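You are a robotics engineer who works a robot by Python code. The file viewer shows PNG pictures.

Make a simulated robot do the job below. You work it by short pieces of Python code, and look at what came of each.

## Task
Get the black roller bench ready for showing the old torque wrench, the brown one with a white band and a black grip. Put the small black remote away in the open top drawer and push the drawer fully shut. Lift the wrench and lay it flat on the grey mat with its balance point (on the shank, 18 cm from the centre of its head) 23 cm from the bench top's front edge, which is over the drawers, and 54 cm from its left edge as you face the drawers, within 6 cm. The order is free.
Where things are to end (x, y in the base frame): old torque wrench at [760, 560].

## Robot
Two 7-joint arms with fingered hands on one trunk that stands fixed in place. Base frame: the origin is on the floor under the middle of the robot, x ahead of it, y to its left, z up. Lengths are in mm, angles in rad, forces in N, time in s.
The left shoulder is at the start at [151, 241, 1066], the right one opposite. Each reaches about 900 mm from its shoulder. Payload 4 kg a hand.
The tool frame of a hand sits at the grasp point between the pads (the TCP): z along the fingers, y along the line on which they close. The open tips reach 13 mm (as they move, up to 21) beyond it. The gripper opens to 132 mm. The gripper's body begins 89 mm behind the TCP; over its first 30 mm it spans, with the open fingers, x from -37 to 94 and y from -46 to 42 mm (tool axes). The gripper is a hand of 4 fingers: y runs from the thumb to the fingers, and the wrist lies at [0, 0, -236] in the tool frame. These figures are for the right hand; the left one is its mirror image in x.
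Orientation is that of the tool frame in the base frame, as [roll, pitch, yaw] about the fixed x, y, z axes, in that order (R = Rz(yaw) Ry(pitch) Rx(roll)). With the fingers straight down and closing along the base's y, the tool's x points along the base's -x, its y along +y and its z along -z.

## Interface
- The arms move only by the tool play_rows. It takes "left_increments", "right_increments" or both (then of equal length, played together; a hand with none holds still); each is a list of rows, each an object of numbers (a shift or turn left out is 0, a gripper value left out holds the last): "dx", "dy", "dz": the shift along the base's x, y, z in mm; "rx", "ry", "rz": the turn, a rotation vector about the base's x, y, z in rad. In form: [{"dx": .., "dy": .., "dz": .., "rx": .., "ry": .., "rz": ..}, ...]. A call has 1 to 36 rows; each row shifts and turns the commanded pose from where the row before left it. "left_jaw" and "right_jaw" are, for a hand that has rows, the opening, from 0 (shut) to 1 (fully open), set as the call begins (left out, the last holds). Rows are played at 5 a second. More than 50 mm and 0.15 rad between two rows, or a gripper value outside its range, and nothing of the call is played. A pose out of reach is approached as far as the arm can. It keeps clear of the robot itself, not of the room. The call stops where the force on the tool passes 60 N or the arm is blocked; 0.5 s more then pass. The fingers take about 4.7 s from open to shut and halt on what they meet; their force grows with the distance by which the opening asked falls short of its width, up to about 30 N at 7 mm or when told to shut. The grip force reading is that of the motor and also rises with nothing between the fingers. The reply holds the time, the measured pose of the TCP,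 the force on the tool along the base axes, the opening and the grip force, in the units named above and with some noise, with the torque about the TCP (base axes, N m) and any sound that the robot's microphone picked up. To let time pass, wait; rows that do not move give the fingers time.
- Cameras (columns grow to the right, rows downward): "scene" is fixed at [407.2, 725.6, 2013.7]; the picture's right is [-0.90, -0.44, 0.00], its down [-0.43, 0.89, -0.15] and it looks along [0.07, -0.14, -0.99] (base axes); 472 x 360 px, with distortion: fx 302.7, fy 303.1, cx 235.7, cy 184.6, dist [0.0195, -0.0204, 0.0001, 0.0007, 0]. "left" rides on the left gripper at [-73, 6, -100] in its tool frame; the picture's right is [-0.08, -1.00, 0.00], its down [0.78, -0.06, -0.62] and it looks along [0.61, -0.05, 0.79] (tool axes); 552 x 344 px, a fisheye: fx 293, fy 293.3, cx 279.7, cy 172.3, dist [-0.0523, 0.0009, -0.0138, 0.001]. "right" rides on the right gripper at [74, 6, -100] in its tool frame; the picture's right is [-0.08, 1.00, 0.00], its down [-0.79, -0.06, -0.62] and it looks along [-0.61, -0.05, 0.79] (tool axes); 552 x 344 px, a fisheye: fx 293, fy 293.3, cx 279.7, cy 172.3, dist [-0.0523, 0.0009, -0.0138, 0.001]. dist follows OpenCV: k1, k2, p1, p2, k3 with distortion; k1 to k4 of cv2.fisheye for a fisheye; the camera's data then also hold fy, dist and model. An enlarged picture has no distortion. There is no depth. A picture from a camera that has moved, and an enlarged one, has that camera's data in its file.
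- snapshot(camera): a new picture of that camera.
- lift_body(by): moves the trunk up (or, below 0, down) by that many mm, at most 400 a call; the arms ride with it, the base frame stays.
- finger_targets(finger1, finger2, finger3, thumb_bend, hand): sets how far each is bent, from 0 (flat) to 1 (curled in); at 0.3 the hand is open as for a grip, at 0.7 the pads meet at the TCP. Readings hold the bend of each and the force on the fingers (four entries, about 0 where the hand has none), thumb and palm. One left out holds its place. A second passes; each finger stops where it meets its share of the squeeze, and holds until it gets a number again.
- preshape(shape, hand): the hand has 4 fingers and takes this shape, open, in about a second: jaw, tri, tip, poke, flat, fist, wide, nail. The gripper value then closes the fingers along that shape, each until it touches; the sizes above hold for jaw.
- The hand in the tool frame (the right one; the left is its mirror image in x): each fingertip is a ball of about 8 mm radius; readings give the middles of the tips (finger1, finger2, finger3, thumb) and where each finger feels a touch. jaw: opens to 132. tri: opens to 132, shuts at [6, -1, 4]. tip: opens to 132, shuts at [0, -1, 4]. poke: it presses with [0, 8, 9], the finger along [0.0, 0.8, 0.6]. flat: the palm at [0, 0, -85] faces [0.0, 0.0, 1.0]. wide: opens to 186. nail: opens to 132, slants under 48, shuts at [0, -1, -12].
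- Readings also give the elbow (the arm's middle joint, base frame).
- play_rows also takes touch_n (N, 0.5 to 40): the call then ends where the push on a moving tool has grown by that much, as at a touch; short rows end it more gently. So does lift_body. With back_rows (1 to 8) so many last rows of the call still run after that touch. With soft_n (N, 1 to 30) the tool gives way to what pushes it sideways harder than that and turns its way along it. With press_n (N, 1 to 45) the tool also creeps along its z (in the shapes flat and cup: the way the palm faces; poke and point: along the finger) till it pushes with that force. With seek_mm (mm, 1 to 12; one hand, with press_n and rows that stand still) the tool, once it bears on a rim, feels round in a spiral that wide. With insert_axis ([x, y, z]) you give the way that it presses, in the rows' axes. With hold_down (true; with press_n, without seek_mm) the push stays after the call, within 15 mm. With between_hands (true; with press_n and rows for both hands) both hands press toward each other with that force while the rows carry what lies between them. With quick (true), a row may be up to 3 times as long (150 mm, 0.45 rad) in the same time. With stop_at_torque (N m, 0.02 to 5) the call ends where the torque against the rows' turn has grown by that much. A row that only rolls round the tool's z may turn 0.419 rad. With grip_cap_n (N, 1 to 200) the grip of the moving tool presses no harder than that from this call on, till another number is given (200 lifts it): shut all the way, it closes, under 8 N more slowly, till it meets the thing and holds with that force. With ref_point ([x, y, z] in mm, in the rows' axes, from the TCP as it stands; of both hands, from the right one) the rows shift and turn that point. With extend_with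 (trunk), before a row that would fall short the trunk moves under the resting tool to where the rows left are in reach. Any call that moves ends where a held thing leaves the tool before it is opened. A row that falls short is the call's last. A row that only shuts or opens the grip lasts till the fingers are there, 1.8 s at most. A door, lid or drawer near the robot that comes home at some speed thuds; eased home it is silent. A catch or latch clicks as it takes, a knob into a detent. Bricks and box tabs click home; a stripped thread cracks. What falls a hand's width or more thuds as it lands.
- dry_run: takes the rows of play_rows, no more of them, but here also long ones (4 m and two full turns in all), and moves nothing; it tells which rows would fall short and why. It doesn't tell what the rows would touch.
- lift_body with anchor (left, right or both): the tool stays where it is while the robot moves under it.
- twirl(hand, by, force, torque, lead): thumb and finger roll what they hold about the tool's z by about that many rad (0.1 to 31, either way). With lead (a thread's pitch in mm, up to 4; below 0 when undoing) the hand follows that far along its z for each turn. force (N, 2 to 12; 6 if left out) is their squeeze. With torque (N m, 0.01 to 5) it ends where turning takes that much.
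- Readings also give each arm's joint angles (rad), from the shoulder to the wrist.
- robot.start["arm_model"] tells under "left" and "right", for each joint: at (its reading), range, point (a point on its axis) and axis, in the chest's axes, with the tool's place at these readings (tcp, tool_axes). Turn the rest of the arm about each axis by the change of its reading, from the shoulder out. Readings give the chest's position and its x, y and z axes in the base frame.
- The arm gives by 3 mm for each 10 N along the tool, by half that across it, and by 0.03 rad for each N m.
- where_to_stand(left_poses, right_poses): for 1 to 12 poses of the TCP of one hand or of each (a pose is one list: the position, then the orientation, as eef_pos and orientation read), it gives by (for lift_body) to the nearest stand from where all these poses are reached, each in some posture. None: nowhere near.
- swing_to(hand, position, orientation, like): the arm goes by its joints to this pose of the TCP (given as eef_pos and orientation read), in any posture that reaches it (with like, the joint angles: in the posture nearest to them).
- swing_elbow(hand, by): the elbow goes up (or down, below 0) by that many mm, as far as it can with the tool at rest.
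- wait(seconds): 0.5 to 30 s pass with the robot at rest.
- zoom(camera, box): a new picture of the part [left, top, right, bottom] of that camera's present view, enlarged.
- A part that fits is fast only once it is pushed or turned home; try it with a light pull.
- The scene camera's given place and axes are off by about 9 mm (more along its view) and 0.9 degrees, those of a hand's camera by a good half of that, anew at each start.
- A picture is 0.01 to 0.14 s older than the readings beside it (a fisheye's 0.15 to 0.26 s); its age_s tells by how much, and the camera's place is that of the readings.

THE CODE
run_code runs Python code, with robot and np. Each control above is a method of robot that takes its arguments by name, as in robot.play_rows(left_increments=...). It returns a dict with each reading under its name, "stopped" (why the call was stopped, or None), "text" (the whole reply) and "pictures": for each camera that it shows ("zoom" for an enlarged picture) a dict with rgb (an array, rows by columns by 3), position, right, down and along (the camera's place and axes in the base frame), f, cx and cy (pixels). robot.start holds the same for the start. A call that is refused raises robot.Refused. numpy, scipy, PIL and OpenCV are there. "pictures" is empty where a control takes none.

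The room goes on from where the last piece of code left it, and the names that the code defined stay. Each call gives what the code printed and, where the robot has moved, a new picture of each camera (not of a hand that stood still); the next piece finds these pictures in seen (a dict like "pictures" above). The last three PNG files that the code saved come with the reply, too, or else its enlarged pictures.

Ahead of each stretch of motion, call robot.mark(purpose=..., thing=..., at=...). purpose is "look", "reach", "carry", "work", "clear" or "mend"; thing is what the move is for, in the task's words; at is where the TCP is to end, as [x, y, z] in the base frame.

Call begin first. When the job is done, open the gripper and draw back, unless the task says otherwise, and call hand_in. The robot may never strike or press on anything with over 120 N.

Request:
begin()

```text
The code runs in /workdir/runs/start0.
clock: 0.0
left_eef_pos: [440.5, 459.5, 1182.5]
left_orientation: [-3.141, -0.001, -3.141]
left_contact_force: [-0.3, -0.9, 0.3]
left_moment: [-0.03, 0.0, 0.01]
left_width: 132.0
left_grasp_force: 0.0
left_shape: jaw
left_bend: [0.3, 0.3, 0.3, 0.3]
left_finger forces: [0.0, 0.0, 0.0, 0.0, 0.0, 0.0]
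left_fingertips: [[-23.6, 73.9, 4.9], [0.9, 74.6, 4.9], [22.6, 74.2, 4.5], [0.2, -76.2, 4.7]]
left_joint angles: [2.96, -0.302, -1.436, 1.59, 0.628, -1.728, 0.271]
left_elbow: [341.2, 166.5, 1346.0]
right_eef_pos: [457.5, 49.7, 1128.8]
right_orientation: [-3.14, 0.003, -3.141]
right_contact_force: [0.9, 0.3, 0.2]
right_moment: [0.0, -0.03, -0.02]
right_width: 131.8
right_grasp_force: 0.1
right_shape: jaw
right_bend: [0.3, 0.3, 0.3, 0.3]
right_finger forces: [0.1, 0.0, 0.0, 0.1, 0.1, 0.0]
right_fingertips: [[23.9, 74.1, 5.1], [0.2, 73.7, 4.8], [-23.1, 74.2, 4.7], [-0.4, -74.7, 4.3]]
right_joint angles: [2.96, 0.106, 1.306, 1.532, -0.592, -1.543, -0.298]
right_elbow: [347.8, -248.2, 1351.2]
trunk travel left (down, up): [-85.0, 266.0]
chest position: [132.9, 0.5, 1074.0]
chest axes: [[0.9195, -0.0002, -0.3931], [0.0002, 1.0, 0.0], [0.3931, -0.0001, 0.9195]]
at 0 s; pictures: scene, right, left
```

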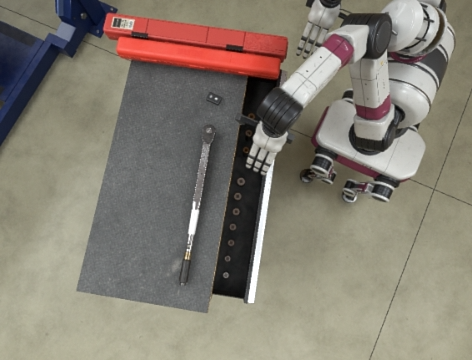

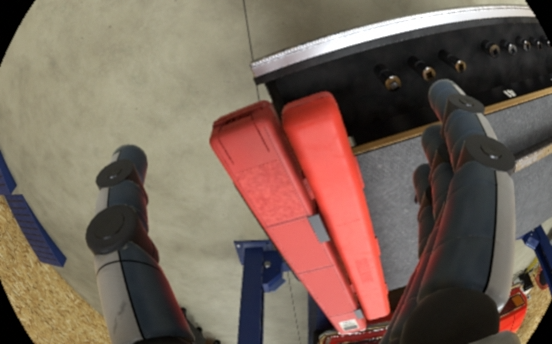

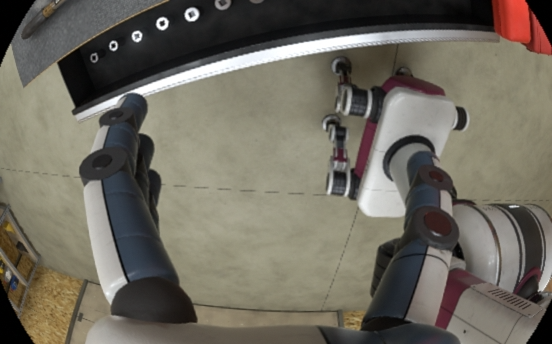

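```python
import cv2, json
from PIL import Image
s=robot.start
print(s.keys())
print(s['arm_model'])
for k,p in s['pictures'].items():
    print(k,{a:(b if a!='rgb' else b.shape) for a,b in p.items()})
def save(p,n,sc=1):
    im=Image.fromarray(p['rgb'] if isinstance(p,dict) else p)
    if sc!=1: im=im.resize((int(im.width*sc),int(im.height*sc)),Image.LANCZOS)
    im.save(n)
z1=robot.zoom(camera='scene',box=[60,0,340,330])['pictures']['zoom']
z2=robot.zoom(camera='scene',box=[180,70,300,160])['pictures']['zoom']
z3=robot.zoom(camera='scene',box=[150,190,290,320])['pictures']['zoom']
for z in (z1,z2,z3): print({a:(b if a!='rgb' else b.shape) for a,b in z.items()})
save(z1,'z1.png');save(z2,'z2.png');save(z3,'z3.png')
```

```text
dict_keys(['stopped', 'text', 'clock', 'left_eef_pos', 'left_orientation', 'left_contact_force', 'left_moment', 'left_width', 'left_grasp_force', 'left_shape', 'left_bend', 'left_finger forces', 'left_fingertips', 'left_joint angles', 'left_elbow', 'right_eef_pos', 'right_orientation', 'right_contact_force', 'right_moment', 'right_width', 'right_grasp_force', 'right_shape', 'right_bend', 'right_finger forces', 'right_fingertips', 'right_joint angles', 'right_elbow', 'trunk travel left (down, up)', 'chest position', 'chest axes', 'pictures', 'arm_model'])
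{'left': {'at': [2.96008, -0.30194, -1.4371, 1.5893, 0.62867, -1.72857, 0.2707], 'range': [[-1.15192, 2.96706], [-0.40143, 2.56563], [-2.56563, 2.56563], [0.03491, 2.51327], [-2.86234, 2.86234], [-2.00713, 2.00713], [-3.00197, 3.00197]], 'point': [[20.0, 170.2, 0.0], [20.0, 241.2, 0.0], [37.8, 210.6, 96.7], [84.8, 167.9, 330.4], [108.5, 255.9, 384.3], [147.5, 460.9, 437.8], [169.1, 460.9, 387.2]], 'axis': [[0.0, -1.0, 0.0], [-0.9836, 0.0, 0.1806], [-0.1724, 0.2973, -0.9391], [-0.9676, 0.1273, 0.218], [-0.1811, -0.9516, -0.2484], [0.886, -0.2675, 0.3788], [-0.3931, 0.0, 0.9195]], 'slides': [False, False, False, False, False, False, False], 'tcp': [240.4, 460.9, 220.5], 'tool_axes': [[-0.9195, 0.0002, -0.3931], [0.0002, 1.0, 0.0001], [0.3931, 0.0, -0.9195]]}, 'right': {'at': [2.96008, 0.10577, 1.30603, 1.5324, -0.59132, -1.54252, -0.29897], 'range': [[-1.15192, 2.96706], [-0.40143, 2.56563], [-2.56563, 2.56563], [0.03491, 2.51327], [-2.86234, 2.86234], [-2.00713, 2.00713], [-3.00197, 3.00197]], 'point': [[20.0, -170.2, 0.0], [20.0, -241.2, 0.0], [38.5, -252.1, 100.7], [90.0, -248.2, 337.3], [123.8, -155.7, 376.1], [184.6, 50.0, 395.6], [206.3, 50.0, 345.1]], 'axis': [[0.0, -1.0, 0.0], [0.9836, 0.0, -0.1806], [0.1796, -0.1056, 0.9781], [-0.9443, 0.2602, 0.2015], [0.2825, 0.955, 0.0905], [0.8781, -0.2954, 0.3764], [0.3941, 0.0002, -0.9191]], 'slides': [False, False, False, False, False, False, False], 'tcp': [277.8, 50.0, 178.4], 'tool_axes': [[-0.9191, 0.0009, -0.3941], [0.0008, 1.0, 0.0005], [0.3941, 0.0002, -0.9191]]}}
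scene {'position': array([ 407.2,  725.6, 2013.7]), 'right': array([-0.8989, -0.4381,  0.    ]), 'down': array([-0.4329,  0.8882, -0.1537]), 'along': array([ 0.0673, -0.1381, -0.9881]), 'f': 302.7, 'cx': 235.7, 'cy': 184.6, 'fy': 303.1, 'dist': array([ 0.0195, -0.0204,  0.0001,  0.0007,  0.    ]), 'model': 'radial', 'age_s': 0.036, 'rgb': (360, 472, 3)}
right {'position': array([ 381.5,   55.3, 1228.9]), 'right': array([0.0781, 0.9969, 0.001 ]), 'down': array([ 0.7843, -0.0621,  0.6173]), 'along': array([ 0.6155, -0.0475, -0.7867]), 'f': 293.0, 'cx': 279.7, 'cy': 172.3, 'fy': 293.3, 'dist': array([-0.0523,  0.0009, -0.0138,  0.001 ]), 'model': 'fisheye', 'age_s': 0.179, 'rgb': (344, 552, 3)}
left {'position': array([ 514.3,  467.5, 1282.5]), 'right': array([ 7.640e-02, -9.971e-01, -1.000e-04]), 'down': array([-0.7849, -0.0602,  0.6166]), 'along': array([-0.6149, -0.047 , -0.7872]), 'f': 293.0, 'cx': 279.7, 'cy': 172.3, 'fy': 293.3, 'dist': array([-0.0523,  0.0009, -0.0138,  0.001 ]), 'model': 'fisheye', 'age_s': 0.165, 'rgb': (344, 552, 3)}
{'position': array([ 407.2,  725.6, 2013.7]), 'right': array([-0.8989, -0.4381,  0.    ]), 'down': array([-0.4329,  0.8882, -0.1537]), 'along': array([ 0.0673, -0.1381, -0.9881]), 'f': 329.1, 'cx': 267.3, 'cy': 199.8, 'age_s': 0.036, 'rgb': (357, 472, 3)}
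{'position': array([ 407.2,  725.6, 2013.7]), 'right': array([-0.8989, -0.4381,  0.    ]), 'down': array([-0.4329,  0.8882, -0.1537]), 'along': array([ 0.0673, -0.1381, -0.9881]), 'f': 1191.6, 'cx': 219.1, 'cy': 451.5, 'age_s': 0.036, 'rgb': (357, 472, 3)}
{'position': array([ 407.2,  725.6, 2013.7]), 'right': array([-0.8989, -0.4381,  0.    ]), 'down': array([-0.4329,  0.8882, -0.1537]), 'along': array([ 0.0673, -0.1381, -0.9881]), 'f': 835.7, 'cx': 279.3, 'cy': -15.0, 'age_s': 0.036, 'rgb': (357, 472, 3)}
at 0 s; pictures: z1.png, z2.png, z3.png
```

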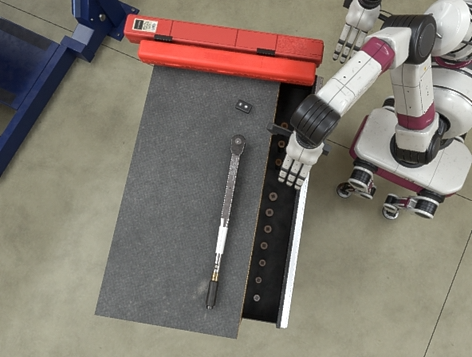

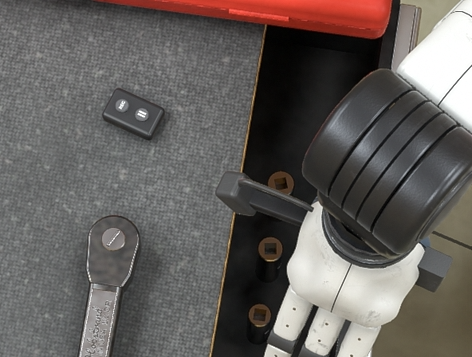

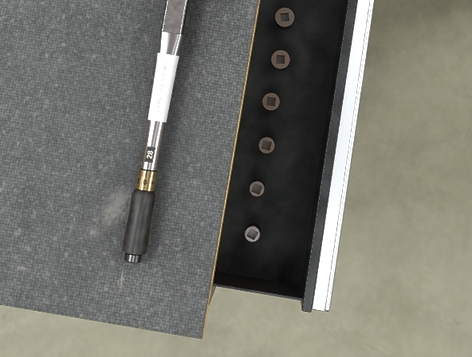

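```python
def ray(p,u,v):
    if 'model' in p and p.get('dist') is not None:
        K=np.array([[p['f'],0,p['cx']],[0,p.get('fy',p['f']),p['cy']],[0,0,1.]])
        pt=np.array([[[u,v]]],float)
        if p['model']=='fisheye': q=cv2.fisheye.undistortPoints(pt,K,np.array(p['dist'],float).reshape(4,1))[0,0]
        else: q=cv2.undistortPoints(pt,K,np.array(p['dist'],float))[0,0]
    else: q=np.array([(u-p['cx'])/p['f'],(v-p['cy'])/p['f']])
    d=q[0]*np.array(p['right'])+q[1]*np.array(p['down'])+np.array(p['along'])
    return np.array(p['position'],float),d/np.linalg.norm(d)
def onz(p,u,v,z):
    o,d=ray(p,u,v); return o+d*(z-o[2])/d[2]
def onx(p,u,v,x):
    o,d=ray(p,u,v); return o+d*(x-o[0])/d[0]
def tri(*rs):
    A=np.zeros((3,3));b=np.zeros(3)
    for o,d in rs:
        M=np.eye(3)-np.outer(d,d);A+=M;b+=M@o
    x=np.linalg.solve(A,b)
    return x.round(1),[round(float(np.linalg.norm(np.cross(x-o,d))),1) for o,d in rs]
def proj(p,X):
    X=np.atleast_2d(np.array(X,float))-np.array(p['position'])
    c=np.stack([X@np.array(p['right']),X@np.array(p['down']),X@np.array(p['along'])],1)
    if 'model' in p and p.get('dist') is not None:
        K=np.array([[p['f'],0,p['cx']],[0,p.get('fy',p['f']),p['cy']],[0,0,1.]])
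        if p['model']=='fisheye': return cv2.fisheye.projectPoints(c.reshape(-1,1,3),np.zeros(3),np.zeros(3),K,np.array(p['dist'],float).reshape(4,1))[0].reshape(-1,2)
        return cv2.projectPoints(c.reshape(-1,1,3),np.zeros(3),np.zeros(3),K,np.array(p['dist'],float))[0].reshape(-1,2)
    return np.stack([p['cx']+p['f']*c[:,0]/c[:,2],p['cy']+p['f']*c[:,1]/c[:,2]],1)
def zoom(c,b): return robot.zoom(camera=c,box=b)['pictures']['zoom']
np.set_printoptions(suppress=True,precision=3)
P0=s['pictures']
save(P0['scene'],'a.png',2.5);save(P0['right'],'b.png',2.2);save(P0['left'],'c.png',2.2)
```

```text
at 0 s; pictures: a.png, b.png, c.png
```

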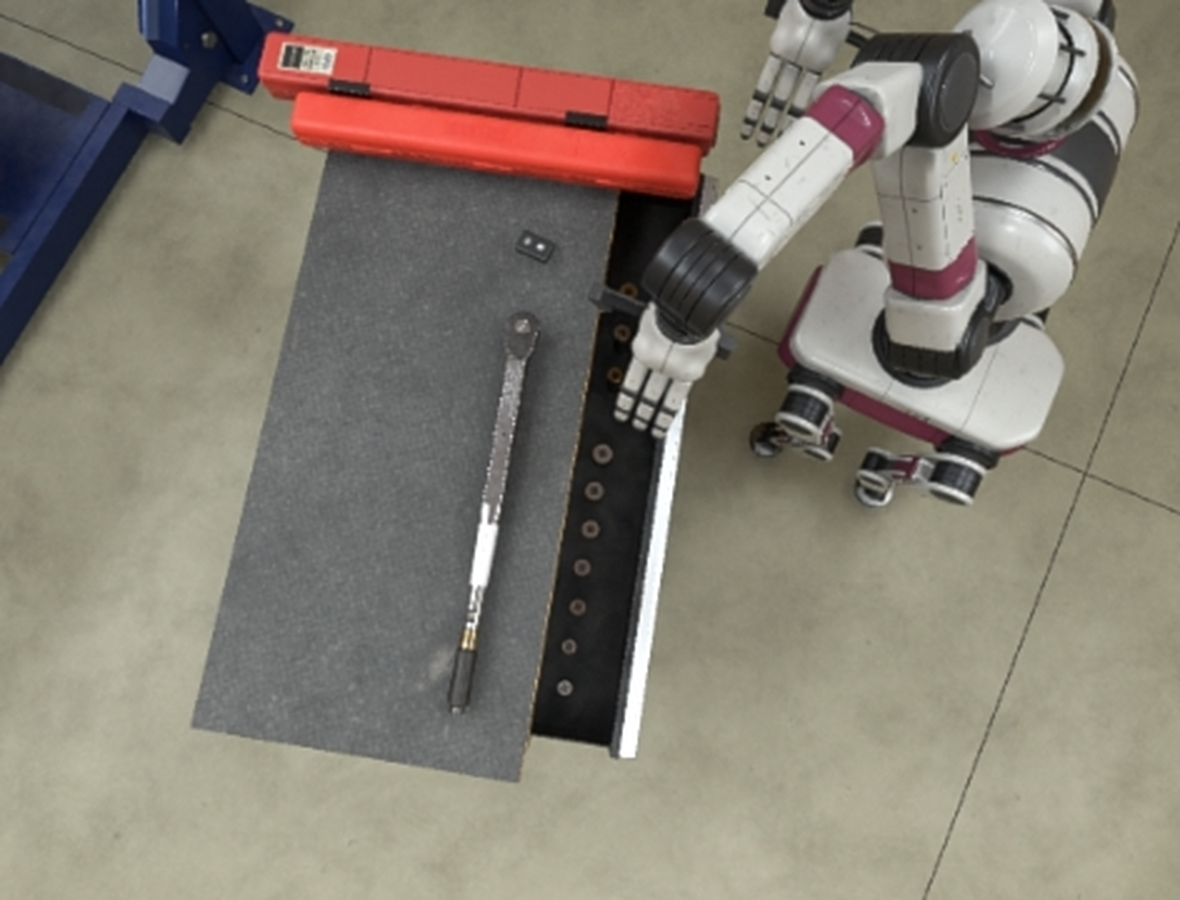

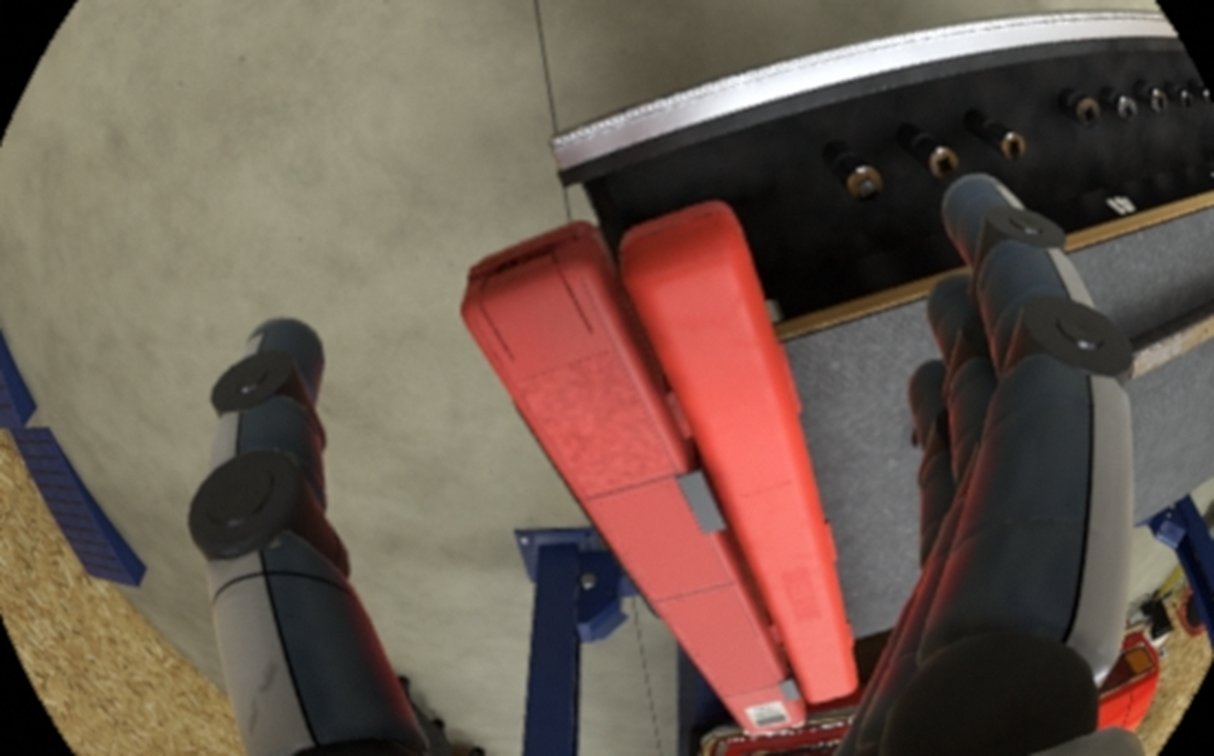

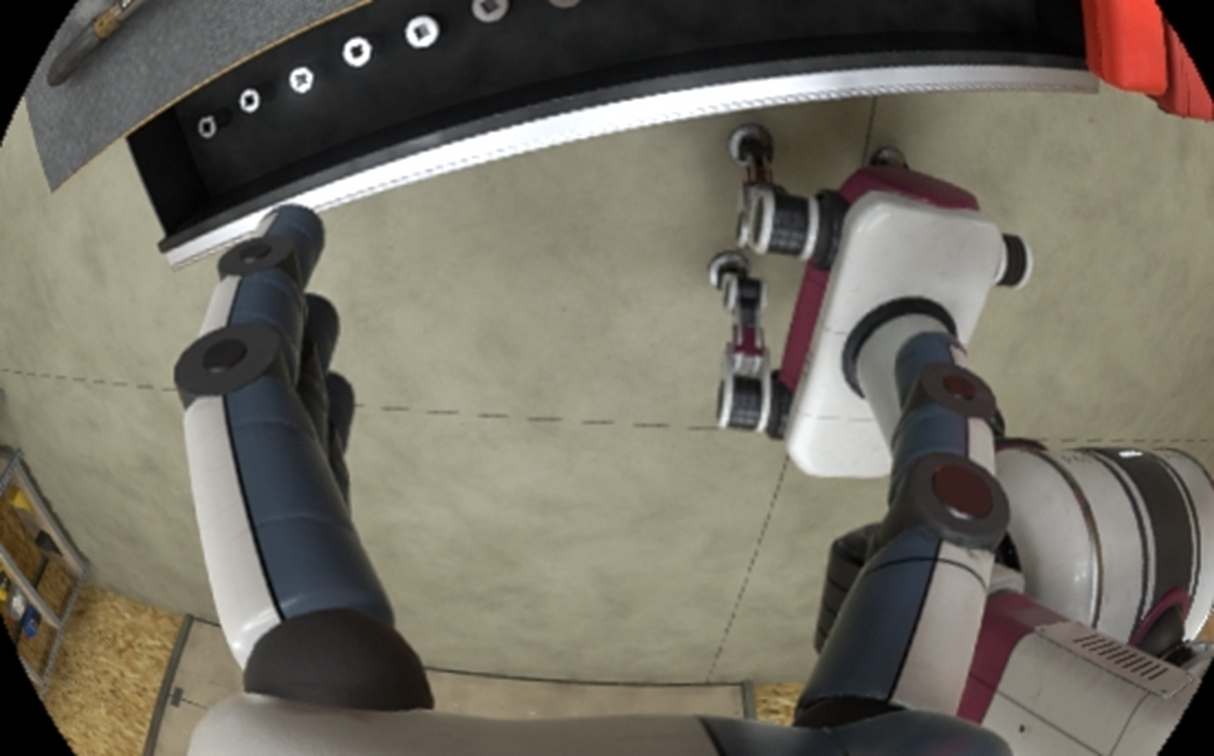

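```python
def S(u,v): return ray(P0['scene'],(u+.5)/2.5-.5,(v+.5)/2.5-.5)
def R_(u,v): return ray(P0['right'],(u+.5)/2.2-.5,(v+.5)/2.2-.5)
def L_(u,v): return ray(P0['left'],(u+.5)/2.2-.5,(v+.5)/2.2-.5)
print('bench FL corner',tri(S(520,781),L_(52,191)))
print('handle left end',tri(S(636,757),L_(174,270)))
print('front left top',tri(S(612,757),L_(160,247)))
print('handle right end',tri(S(718,178),L_(1098,92),R_(553,140)))
print('handle right end',tri(L_(1098,92),R_(553,140)))
print('wrench end',tri(S(457,711),L_(51,82)))
for a,b in [((565,688),(207,126)),((569,647),(249,100)),((577,607),(301,79)),((582,567),(357,51)),((590,529),(422,31)),((594,491),(490,6))]:
    print('sock',tri(S(*a),L_(*b)))
for a,b in [((628,291),(864,181)),((622,332),(942,161)),((616,375),(1013,145)),((602,454),(1087,109)),((594,491),(1127,106)),((590,529),(1159,98))]:
    print('sockR',tri(S(*a),R_(*b)))
print('sockLR',tri(L_(490,6),R_(1127,106)),tri(L_(422,31),R_(1159,98)))
print('red case corner',tri(S(718,95),R_(467,300)))
zr=zoom('right',[230,0,552,200]);zl=zoom('left',[0,0,200,140]);zr2=zoom('right',[400,40,552,200])
save(zr,'a.png',2);save(zl,'b.png',2);save(zr2,'c.png',2)
```

```text
bench FL corner (array([ 373. , 1030.1,  848.2]), [0.4, 0.4])
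handle left end (array([221. , 941.5, 756.4]), [0.2, 0.2])
front left top (array([252.8, 957.2, 755.4]), [2.6, 2.6])
handle right end (array([511.2,   1.5, 782.1]), [3.5, 2.9, 1.1])
handle right end (array([511.5,   0.3, 783.8]), [1.2, 1.2])
wrench end (array([496.6, 977.9, 871.9]), [2.2, 2.2])
sock (array([365.8, 906. , 685.1]), [0.6, 0.6])
sock (array([389.3, 842.3, 686.1]), [0.9, 0.9])
sock (array([405.7, 775.9, 684.8]), [1.8, 1.8])
sock (array([428.6, 711.1, 683.9]), [1.1, 1.1])
sock (array([444.5, 645.2, 679.3]), [1.7, 1.7])
sock (array([467.5, 581. , 674.2]), [2.1, 2.1])
sockR (array([565.9, 247.2, 748.4]), [0.5, 0.5])
sockR (array([543.3, 319.6, 750.9]), [0.1, 0.1])
sockR (array([520.2, 393.6, 753.1]), [0.9, 0.9])
sockR (array([482.1, 521.4, 710.8]), [1.4, 1.4])
sockR (array([465.9, 586.1, 713.2]), [1.6, 1.6])
sockR (array([443.1, 648. , 713.3]), [2.0, 2.0])
sockLR (array([466. , 571.8, 725.7]), [3.9, 3.9]) (array([443.9, 632.5, 725. ]), [4.5, 4.5])
red case corner (array([557.6, -42. , 920.7]), [1.3, 1.3])
at 0 s; pictures: a.png, b.png, c.png
```

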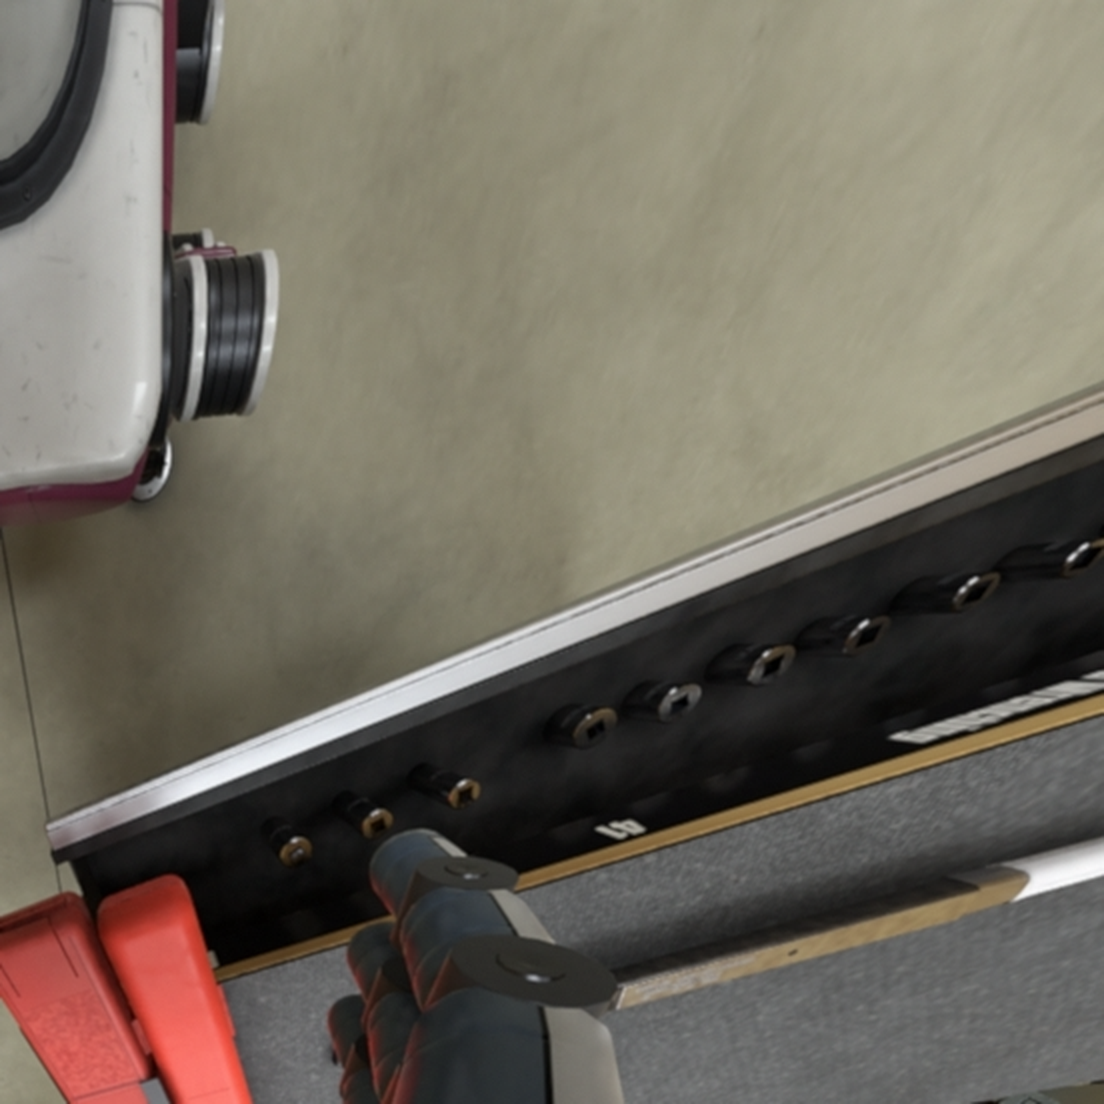

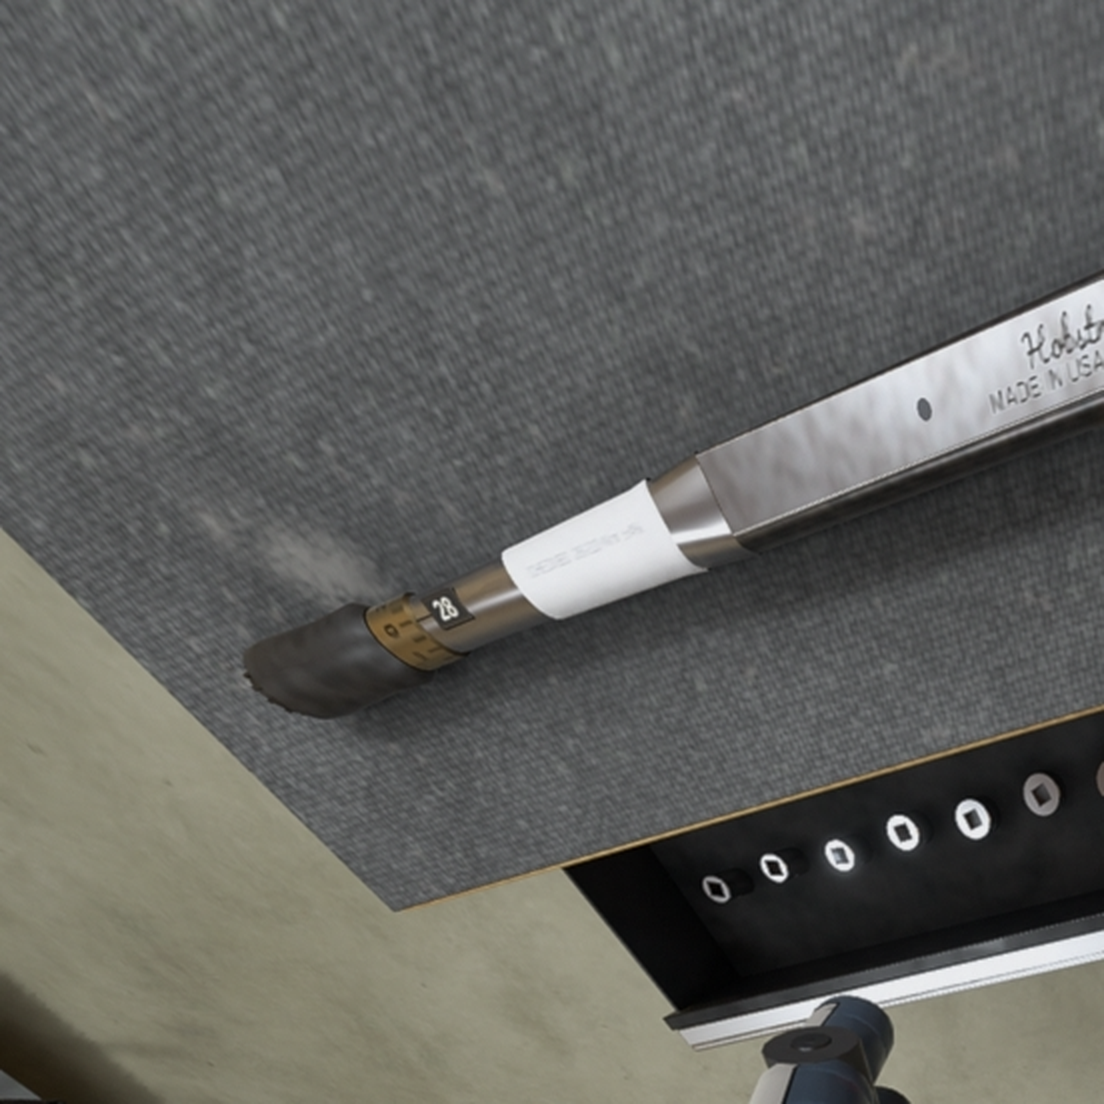

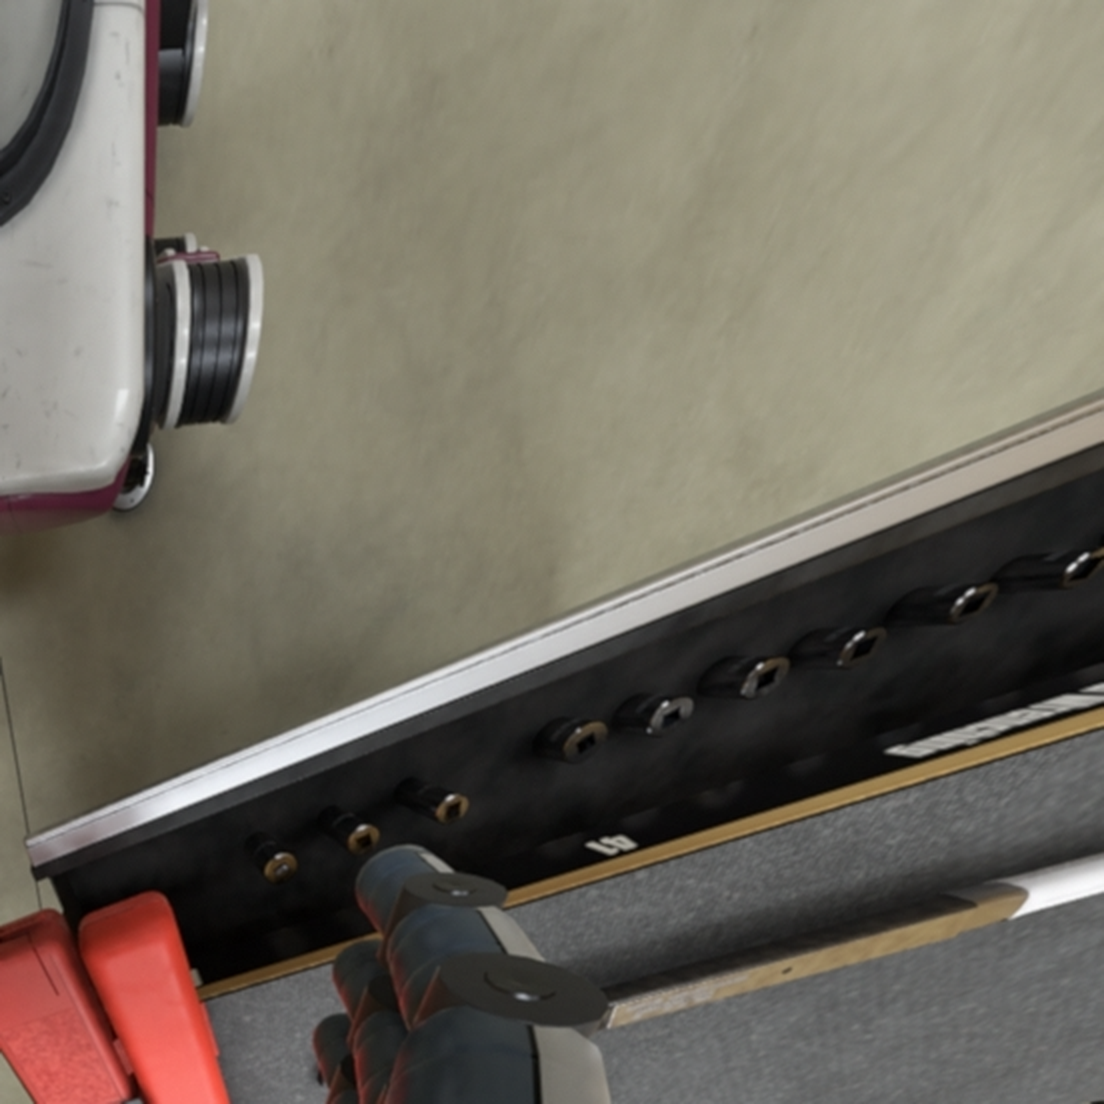

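```python
za=zoom('scene',[175,70,255,150]); zb=zoom('scene',[230,120,310,200]); zc=zoom('scene',[265,5,345,85])
save(za,'a.png',2);save(zb,'b.png',2);save(zc,'c.png',2)
from scipy.spatial.transform import Rotation as Rot
def Rm(o): return Rot.from_euler('xyz',o).as_matrix()
def tips(r,h): return np.array(r[h+'_eef_pos'])+np.array(r[h+'_fingertips'])@Rm(r[h+'_orientation']).T
print(tips(s,'left'),proj(zb,tips(s,'left'))*2)
print(tips(s,'right'),proj(zc,tips(s,'right'))*2)
for z in (za,zb,zc,zr,zl): print({a:(b if a!='rgb' else b.shape) for a,b in z.items()})
```

```text
[[ 464.051  533.411 1177.533]
 [ 439.551  534.097 1177.557]
 [ 417.851  533.684 1177.979]
 [ 440.341  383.297 1177.845]] [[270.024 365.637]
 [339.058 400.718]
 [401.926 428.794]
 [537.144 -10.666]]
[[ 433.572  123.778 1123.51 ]
 [ 457.271  123.392 1123.882]
 [ 480.57   123.906 1124.051]
 [ 457.957  -25.006 1124.62 ]] [[528.853 451.045]
 [468.384 422.532]
 [407.949 396.98 ]
 [633.853  81.125]]
{'position': array([ 407.2,  725.6, 2013.7]), 'right': array([-0.899, -0.438,  0.   ]), 'down': array([-0.433,  0.888, -0.154]), 'along': array([ 0.067, -0.138, -0.988]), 'f': 1358.3, 'cx': 328.7, 'cy': 512.2, 'age_s': 0.036, 'rgb': (357, 472, 3)}
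{'position': array([ 407.2,  725.6, 2013.7]), 'right': array([-0.899, -0.438,  0.   ]), 'down': array([-0.433,  0.888, -0.154]), 'along': array([ 0.067, -0.138, -0.988]), 'f': 1354.0, 'cx': 82.7, 'cy': 288.4, 'age_s': 0.036, 'rgb': (357, 472, 3)}
{'position': array([ 407.2,  725.6, 2013.7]), 'right': array([-0.899, -0.438,  0.   ]), 'down': array([-0.433,  0.888, -0.154]), 'along': array([ 0.067, -0.138, -0.988]), 'f': 1361.1, 'cx': -74.2, 'cy': 802.9, 'age_s': 0.036, 'rgb': (357, 472, 3)}
{'position': array([ 381.5,   55.3, 1228.9]), 'right': array([0.078, 0.997, 0.001]), 'down': array([ 0.784, -0.062,  0.617]), 'along': array([ 0.616, -0.048, -0.787]), 'f': 235.4, 'cx': 46.9, 'cy': 504.7, 'age_s': 0.179, 'rgb': (552, 552, 3)}
{'position': array([ 514.3,  467.5, 1282.5]), 'right': array([ 0.076, -0.997, -0.   ]), 'down': array([-0.785, -0.06 ,  0.617]), 'along': array([-0.615, -0.047, -0.787]), 'f': 271.8, 'cx': 582.8, 'cy': 582.8, 'age_s': 0.165, 'rgb': (552, 552, 3)}
at 0 s; pictures: a.png, b.png, c.png
```

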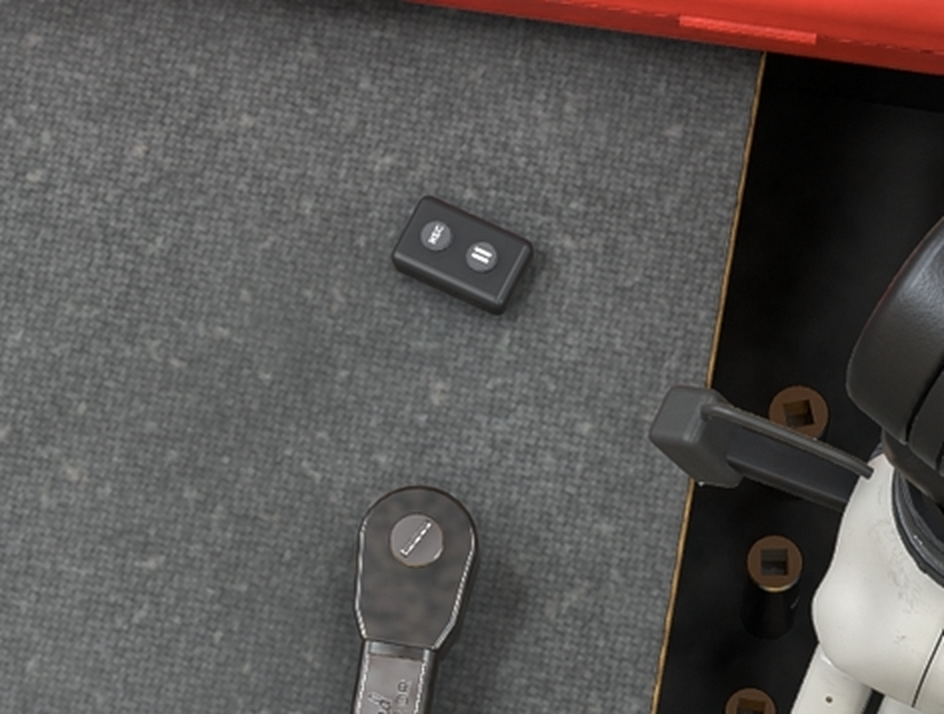

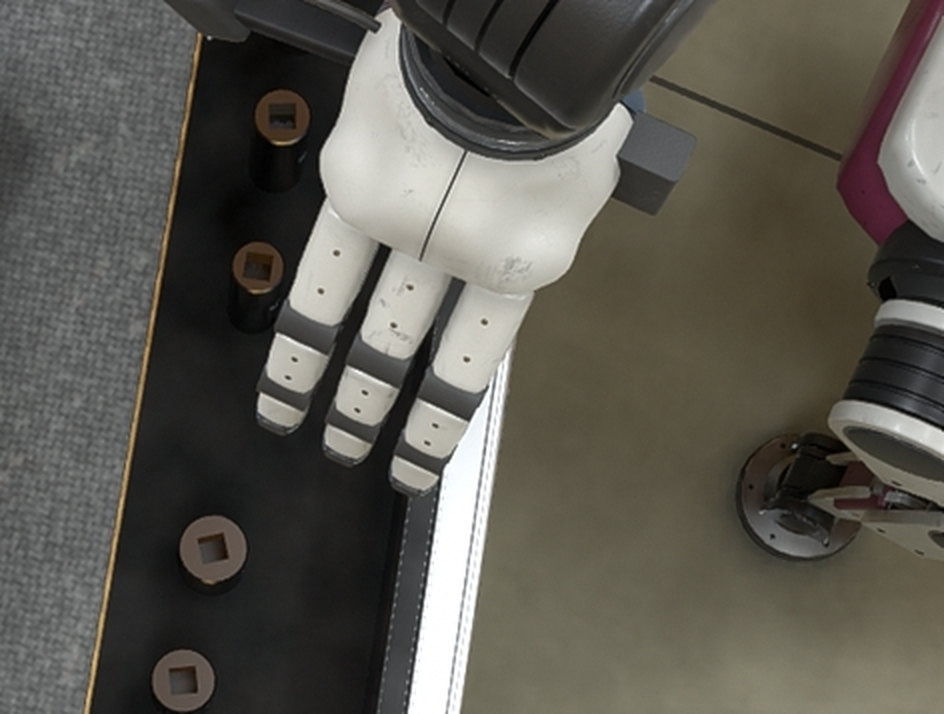

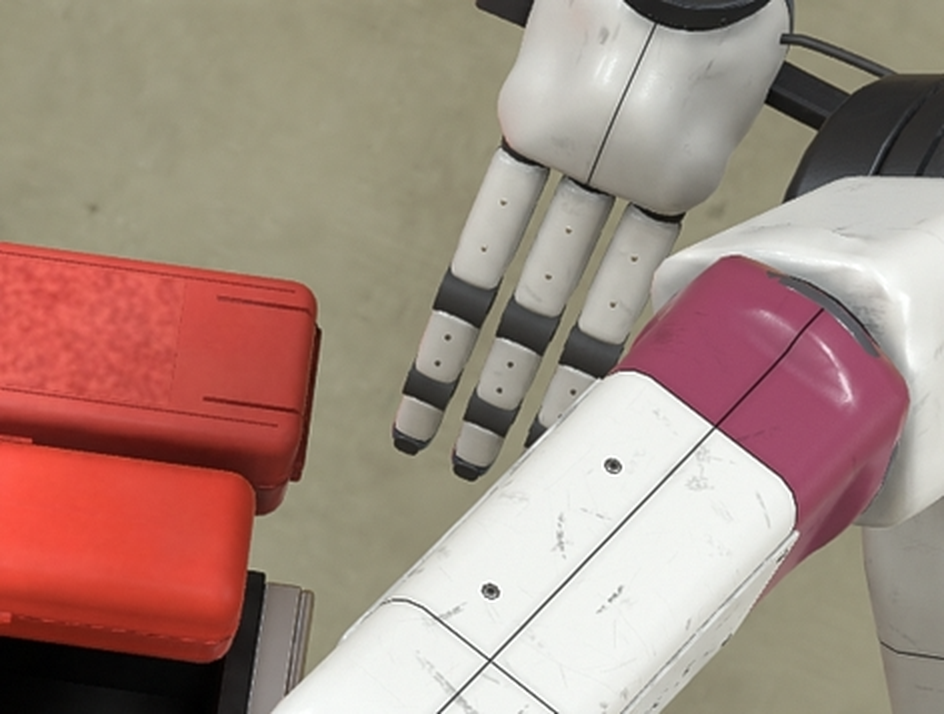

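```python
zd=zoom('scene',[170,235,280,318]); ze=zoom('scene',[170,160,280,243]); 
zl2=zoom('left',[20,10,150,130])
save(zd,'a.png',2);save(ze,'b.png',2);save(zl2,'c.png',2)
```

```text
at 0 s; pictures: a.png, b.png, c.png
```

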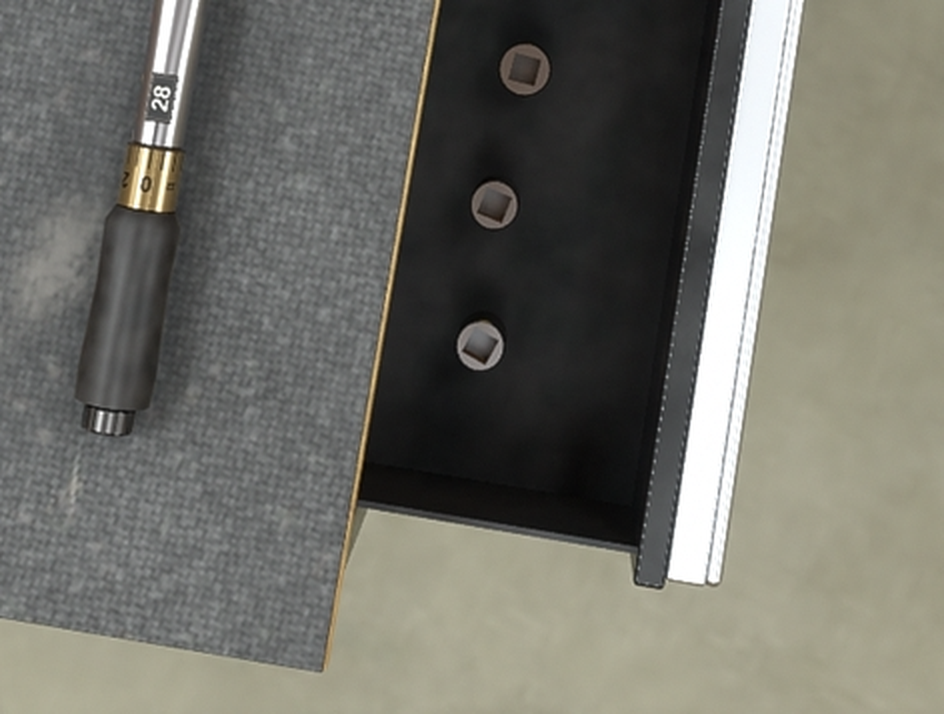

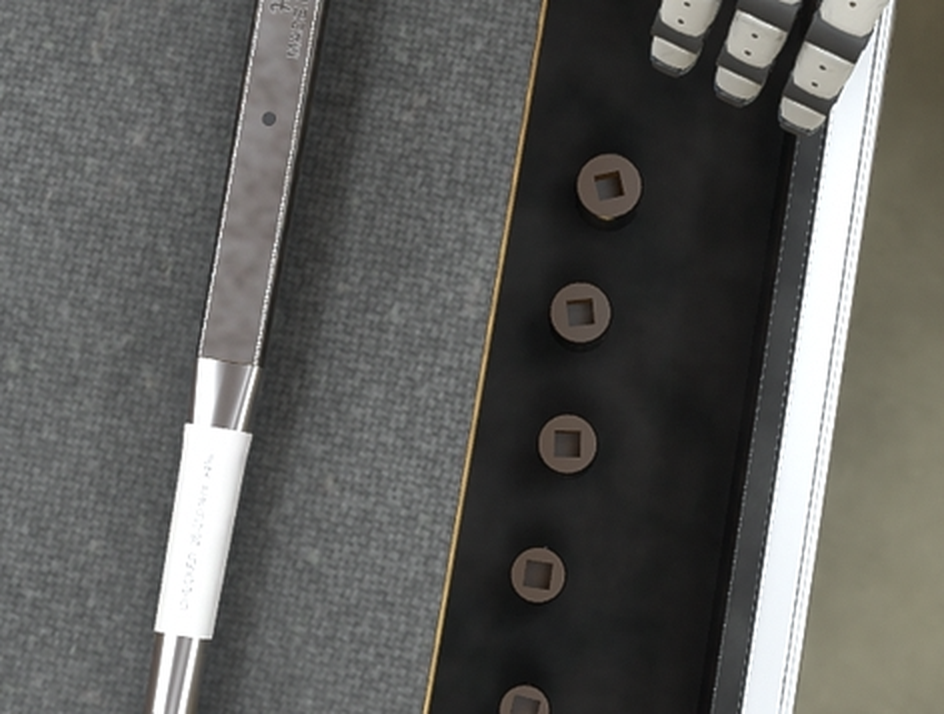

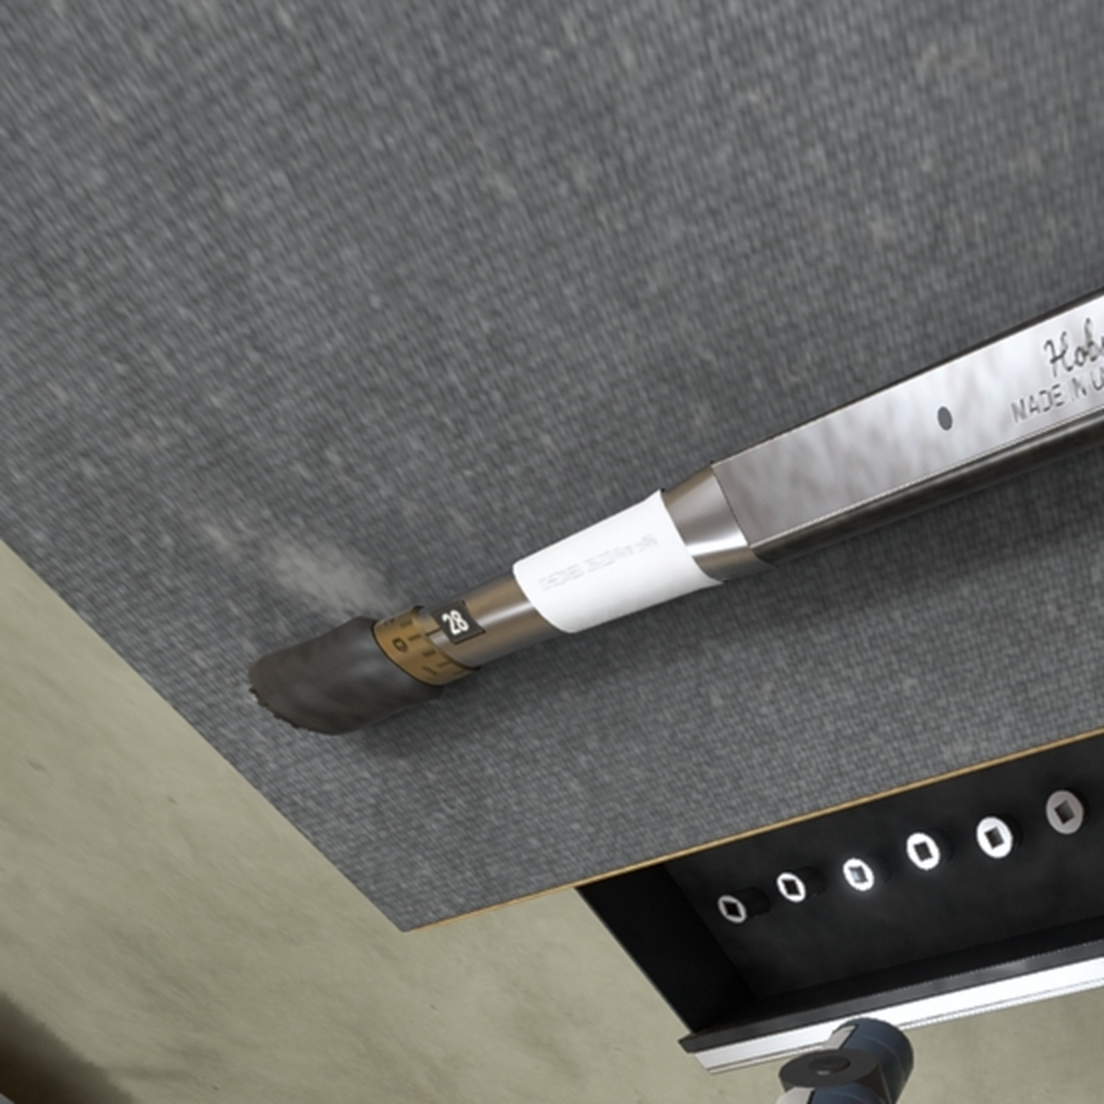

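```python
zr3=zoom('right',[240,10,480,200]); zl3=zoom('left',[150,0,420,100]); zl4=zoom('left',[380,0,540,80])
def gam(p,g=0.5): return (255*(p['rgb']/255.)**g).astype(np.uint8)
save(gam(zr3,.6),'a.png',2);save(gam(zl3,.6),'b.png',2);save(gam(zl4,.6),'c.png',2)
```

```text
at 0 s; pictures: a.png, b.png, c.png
```

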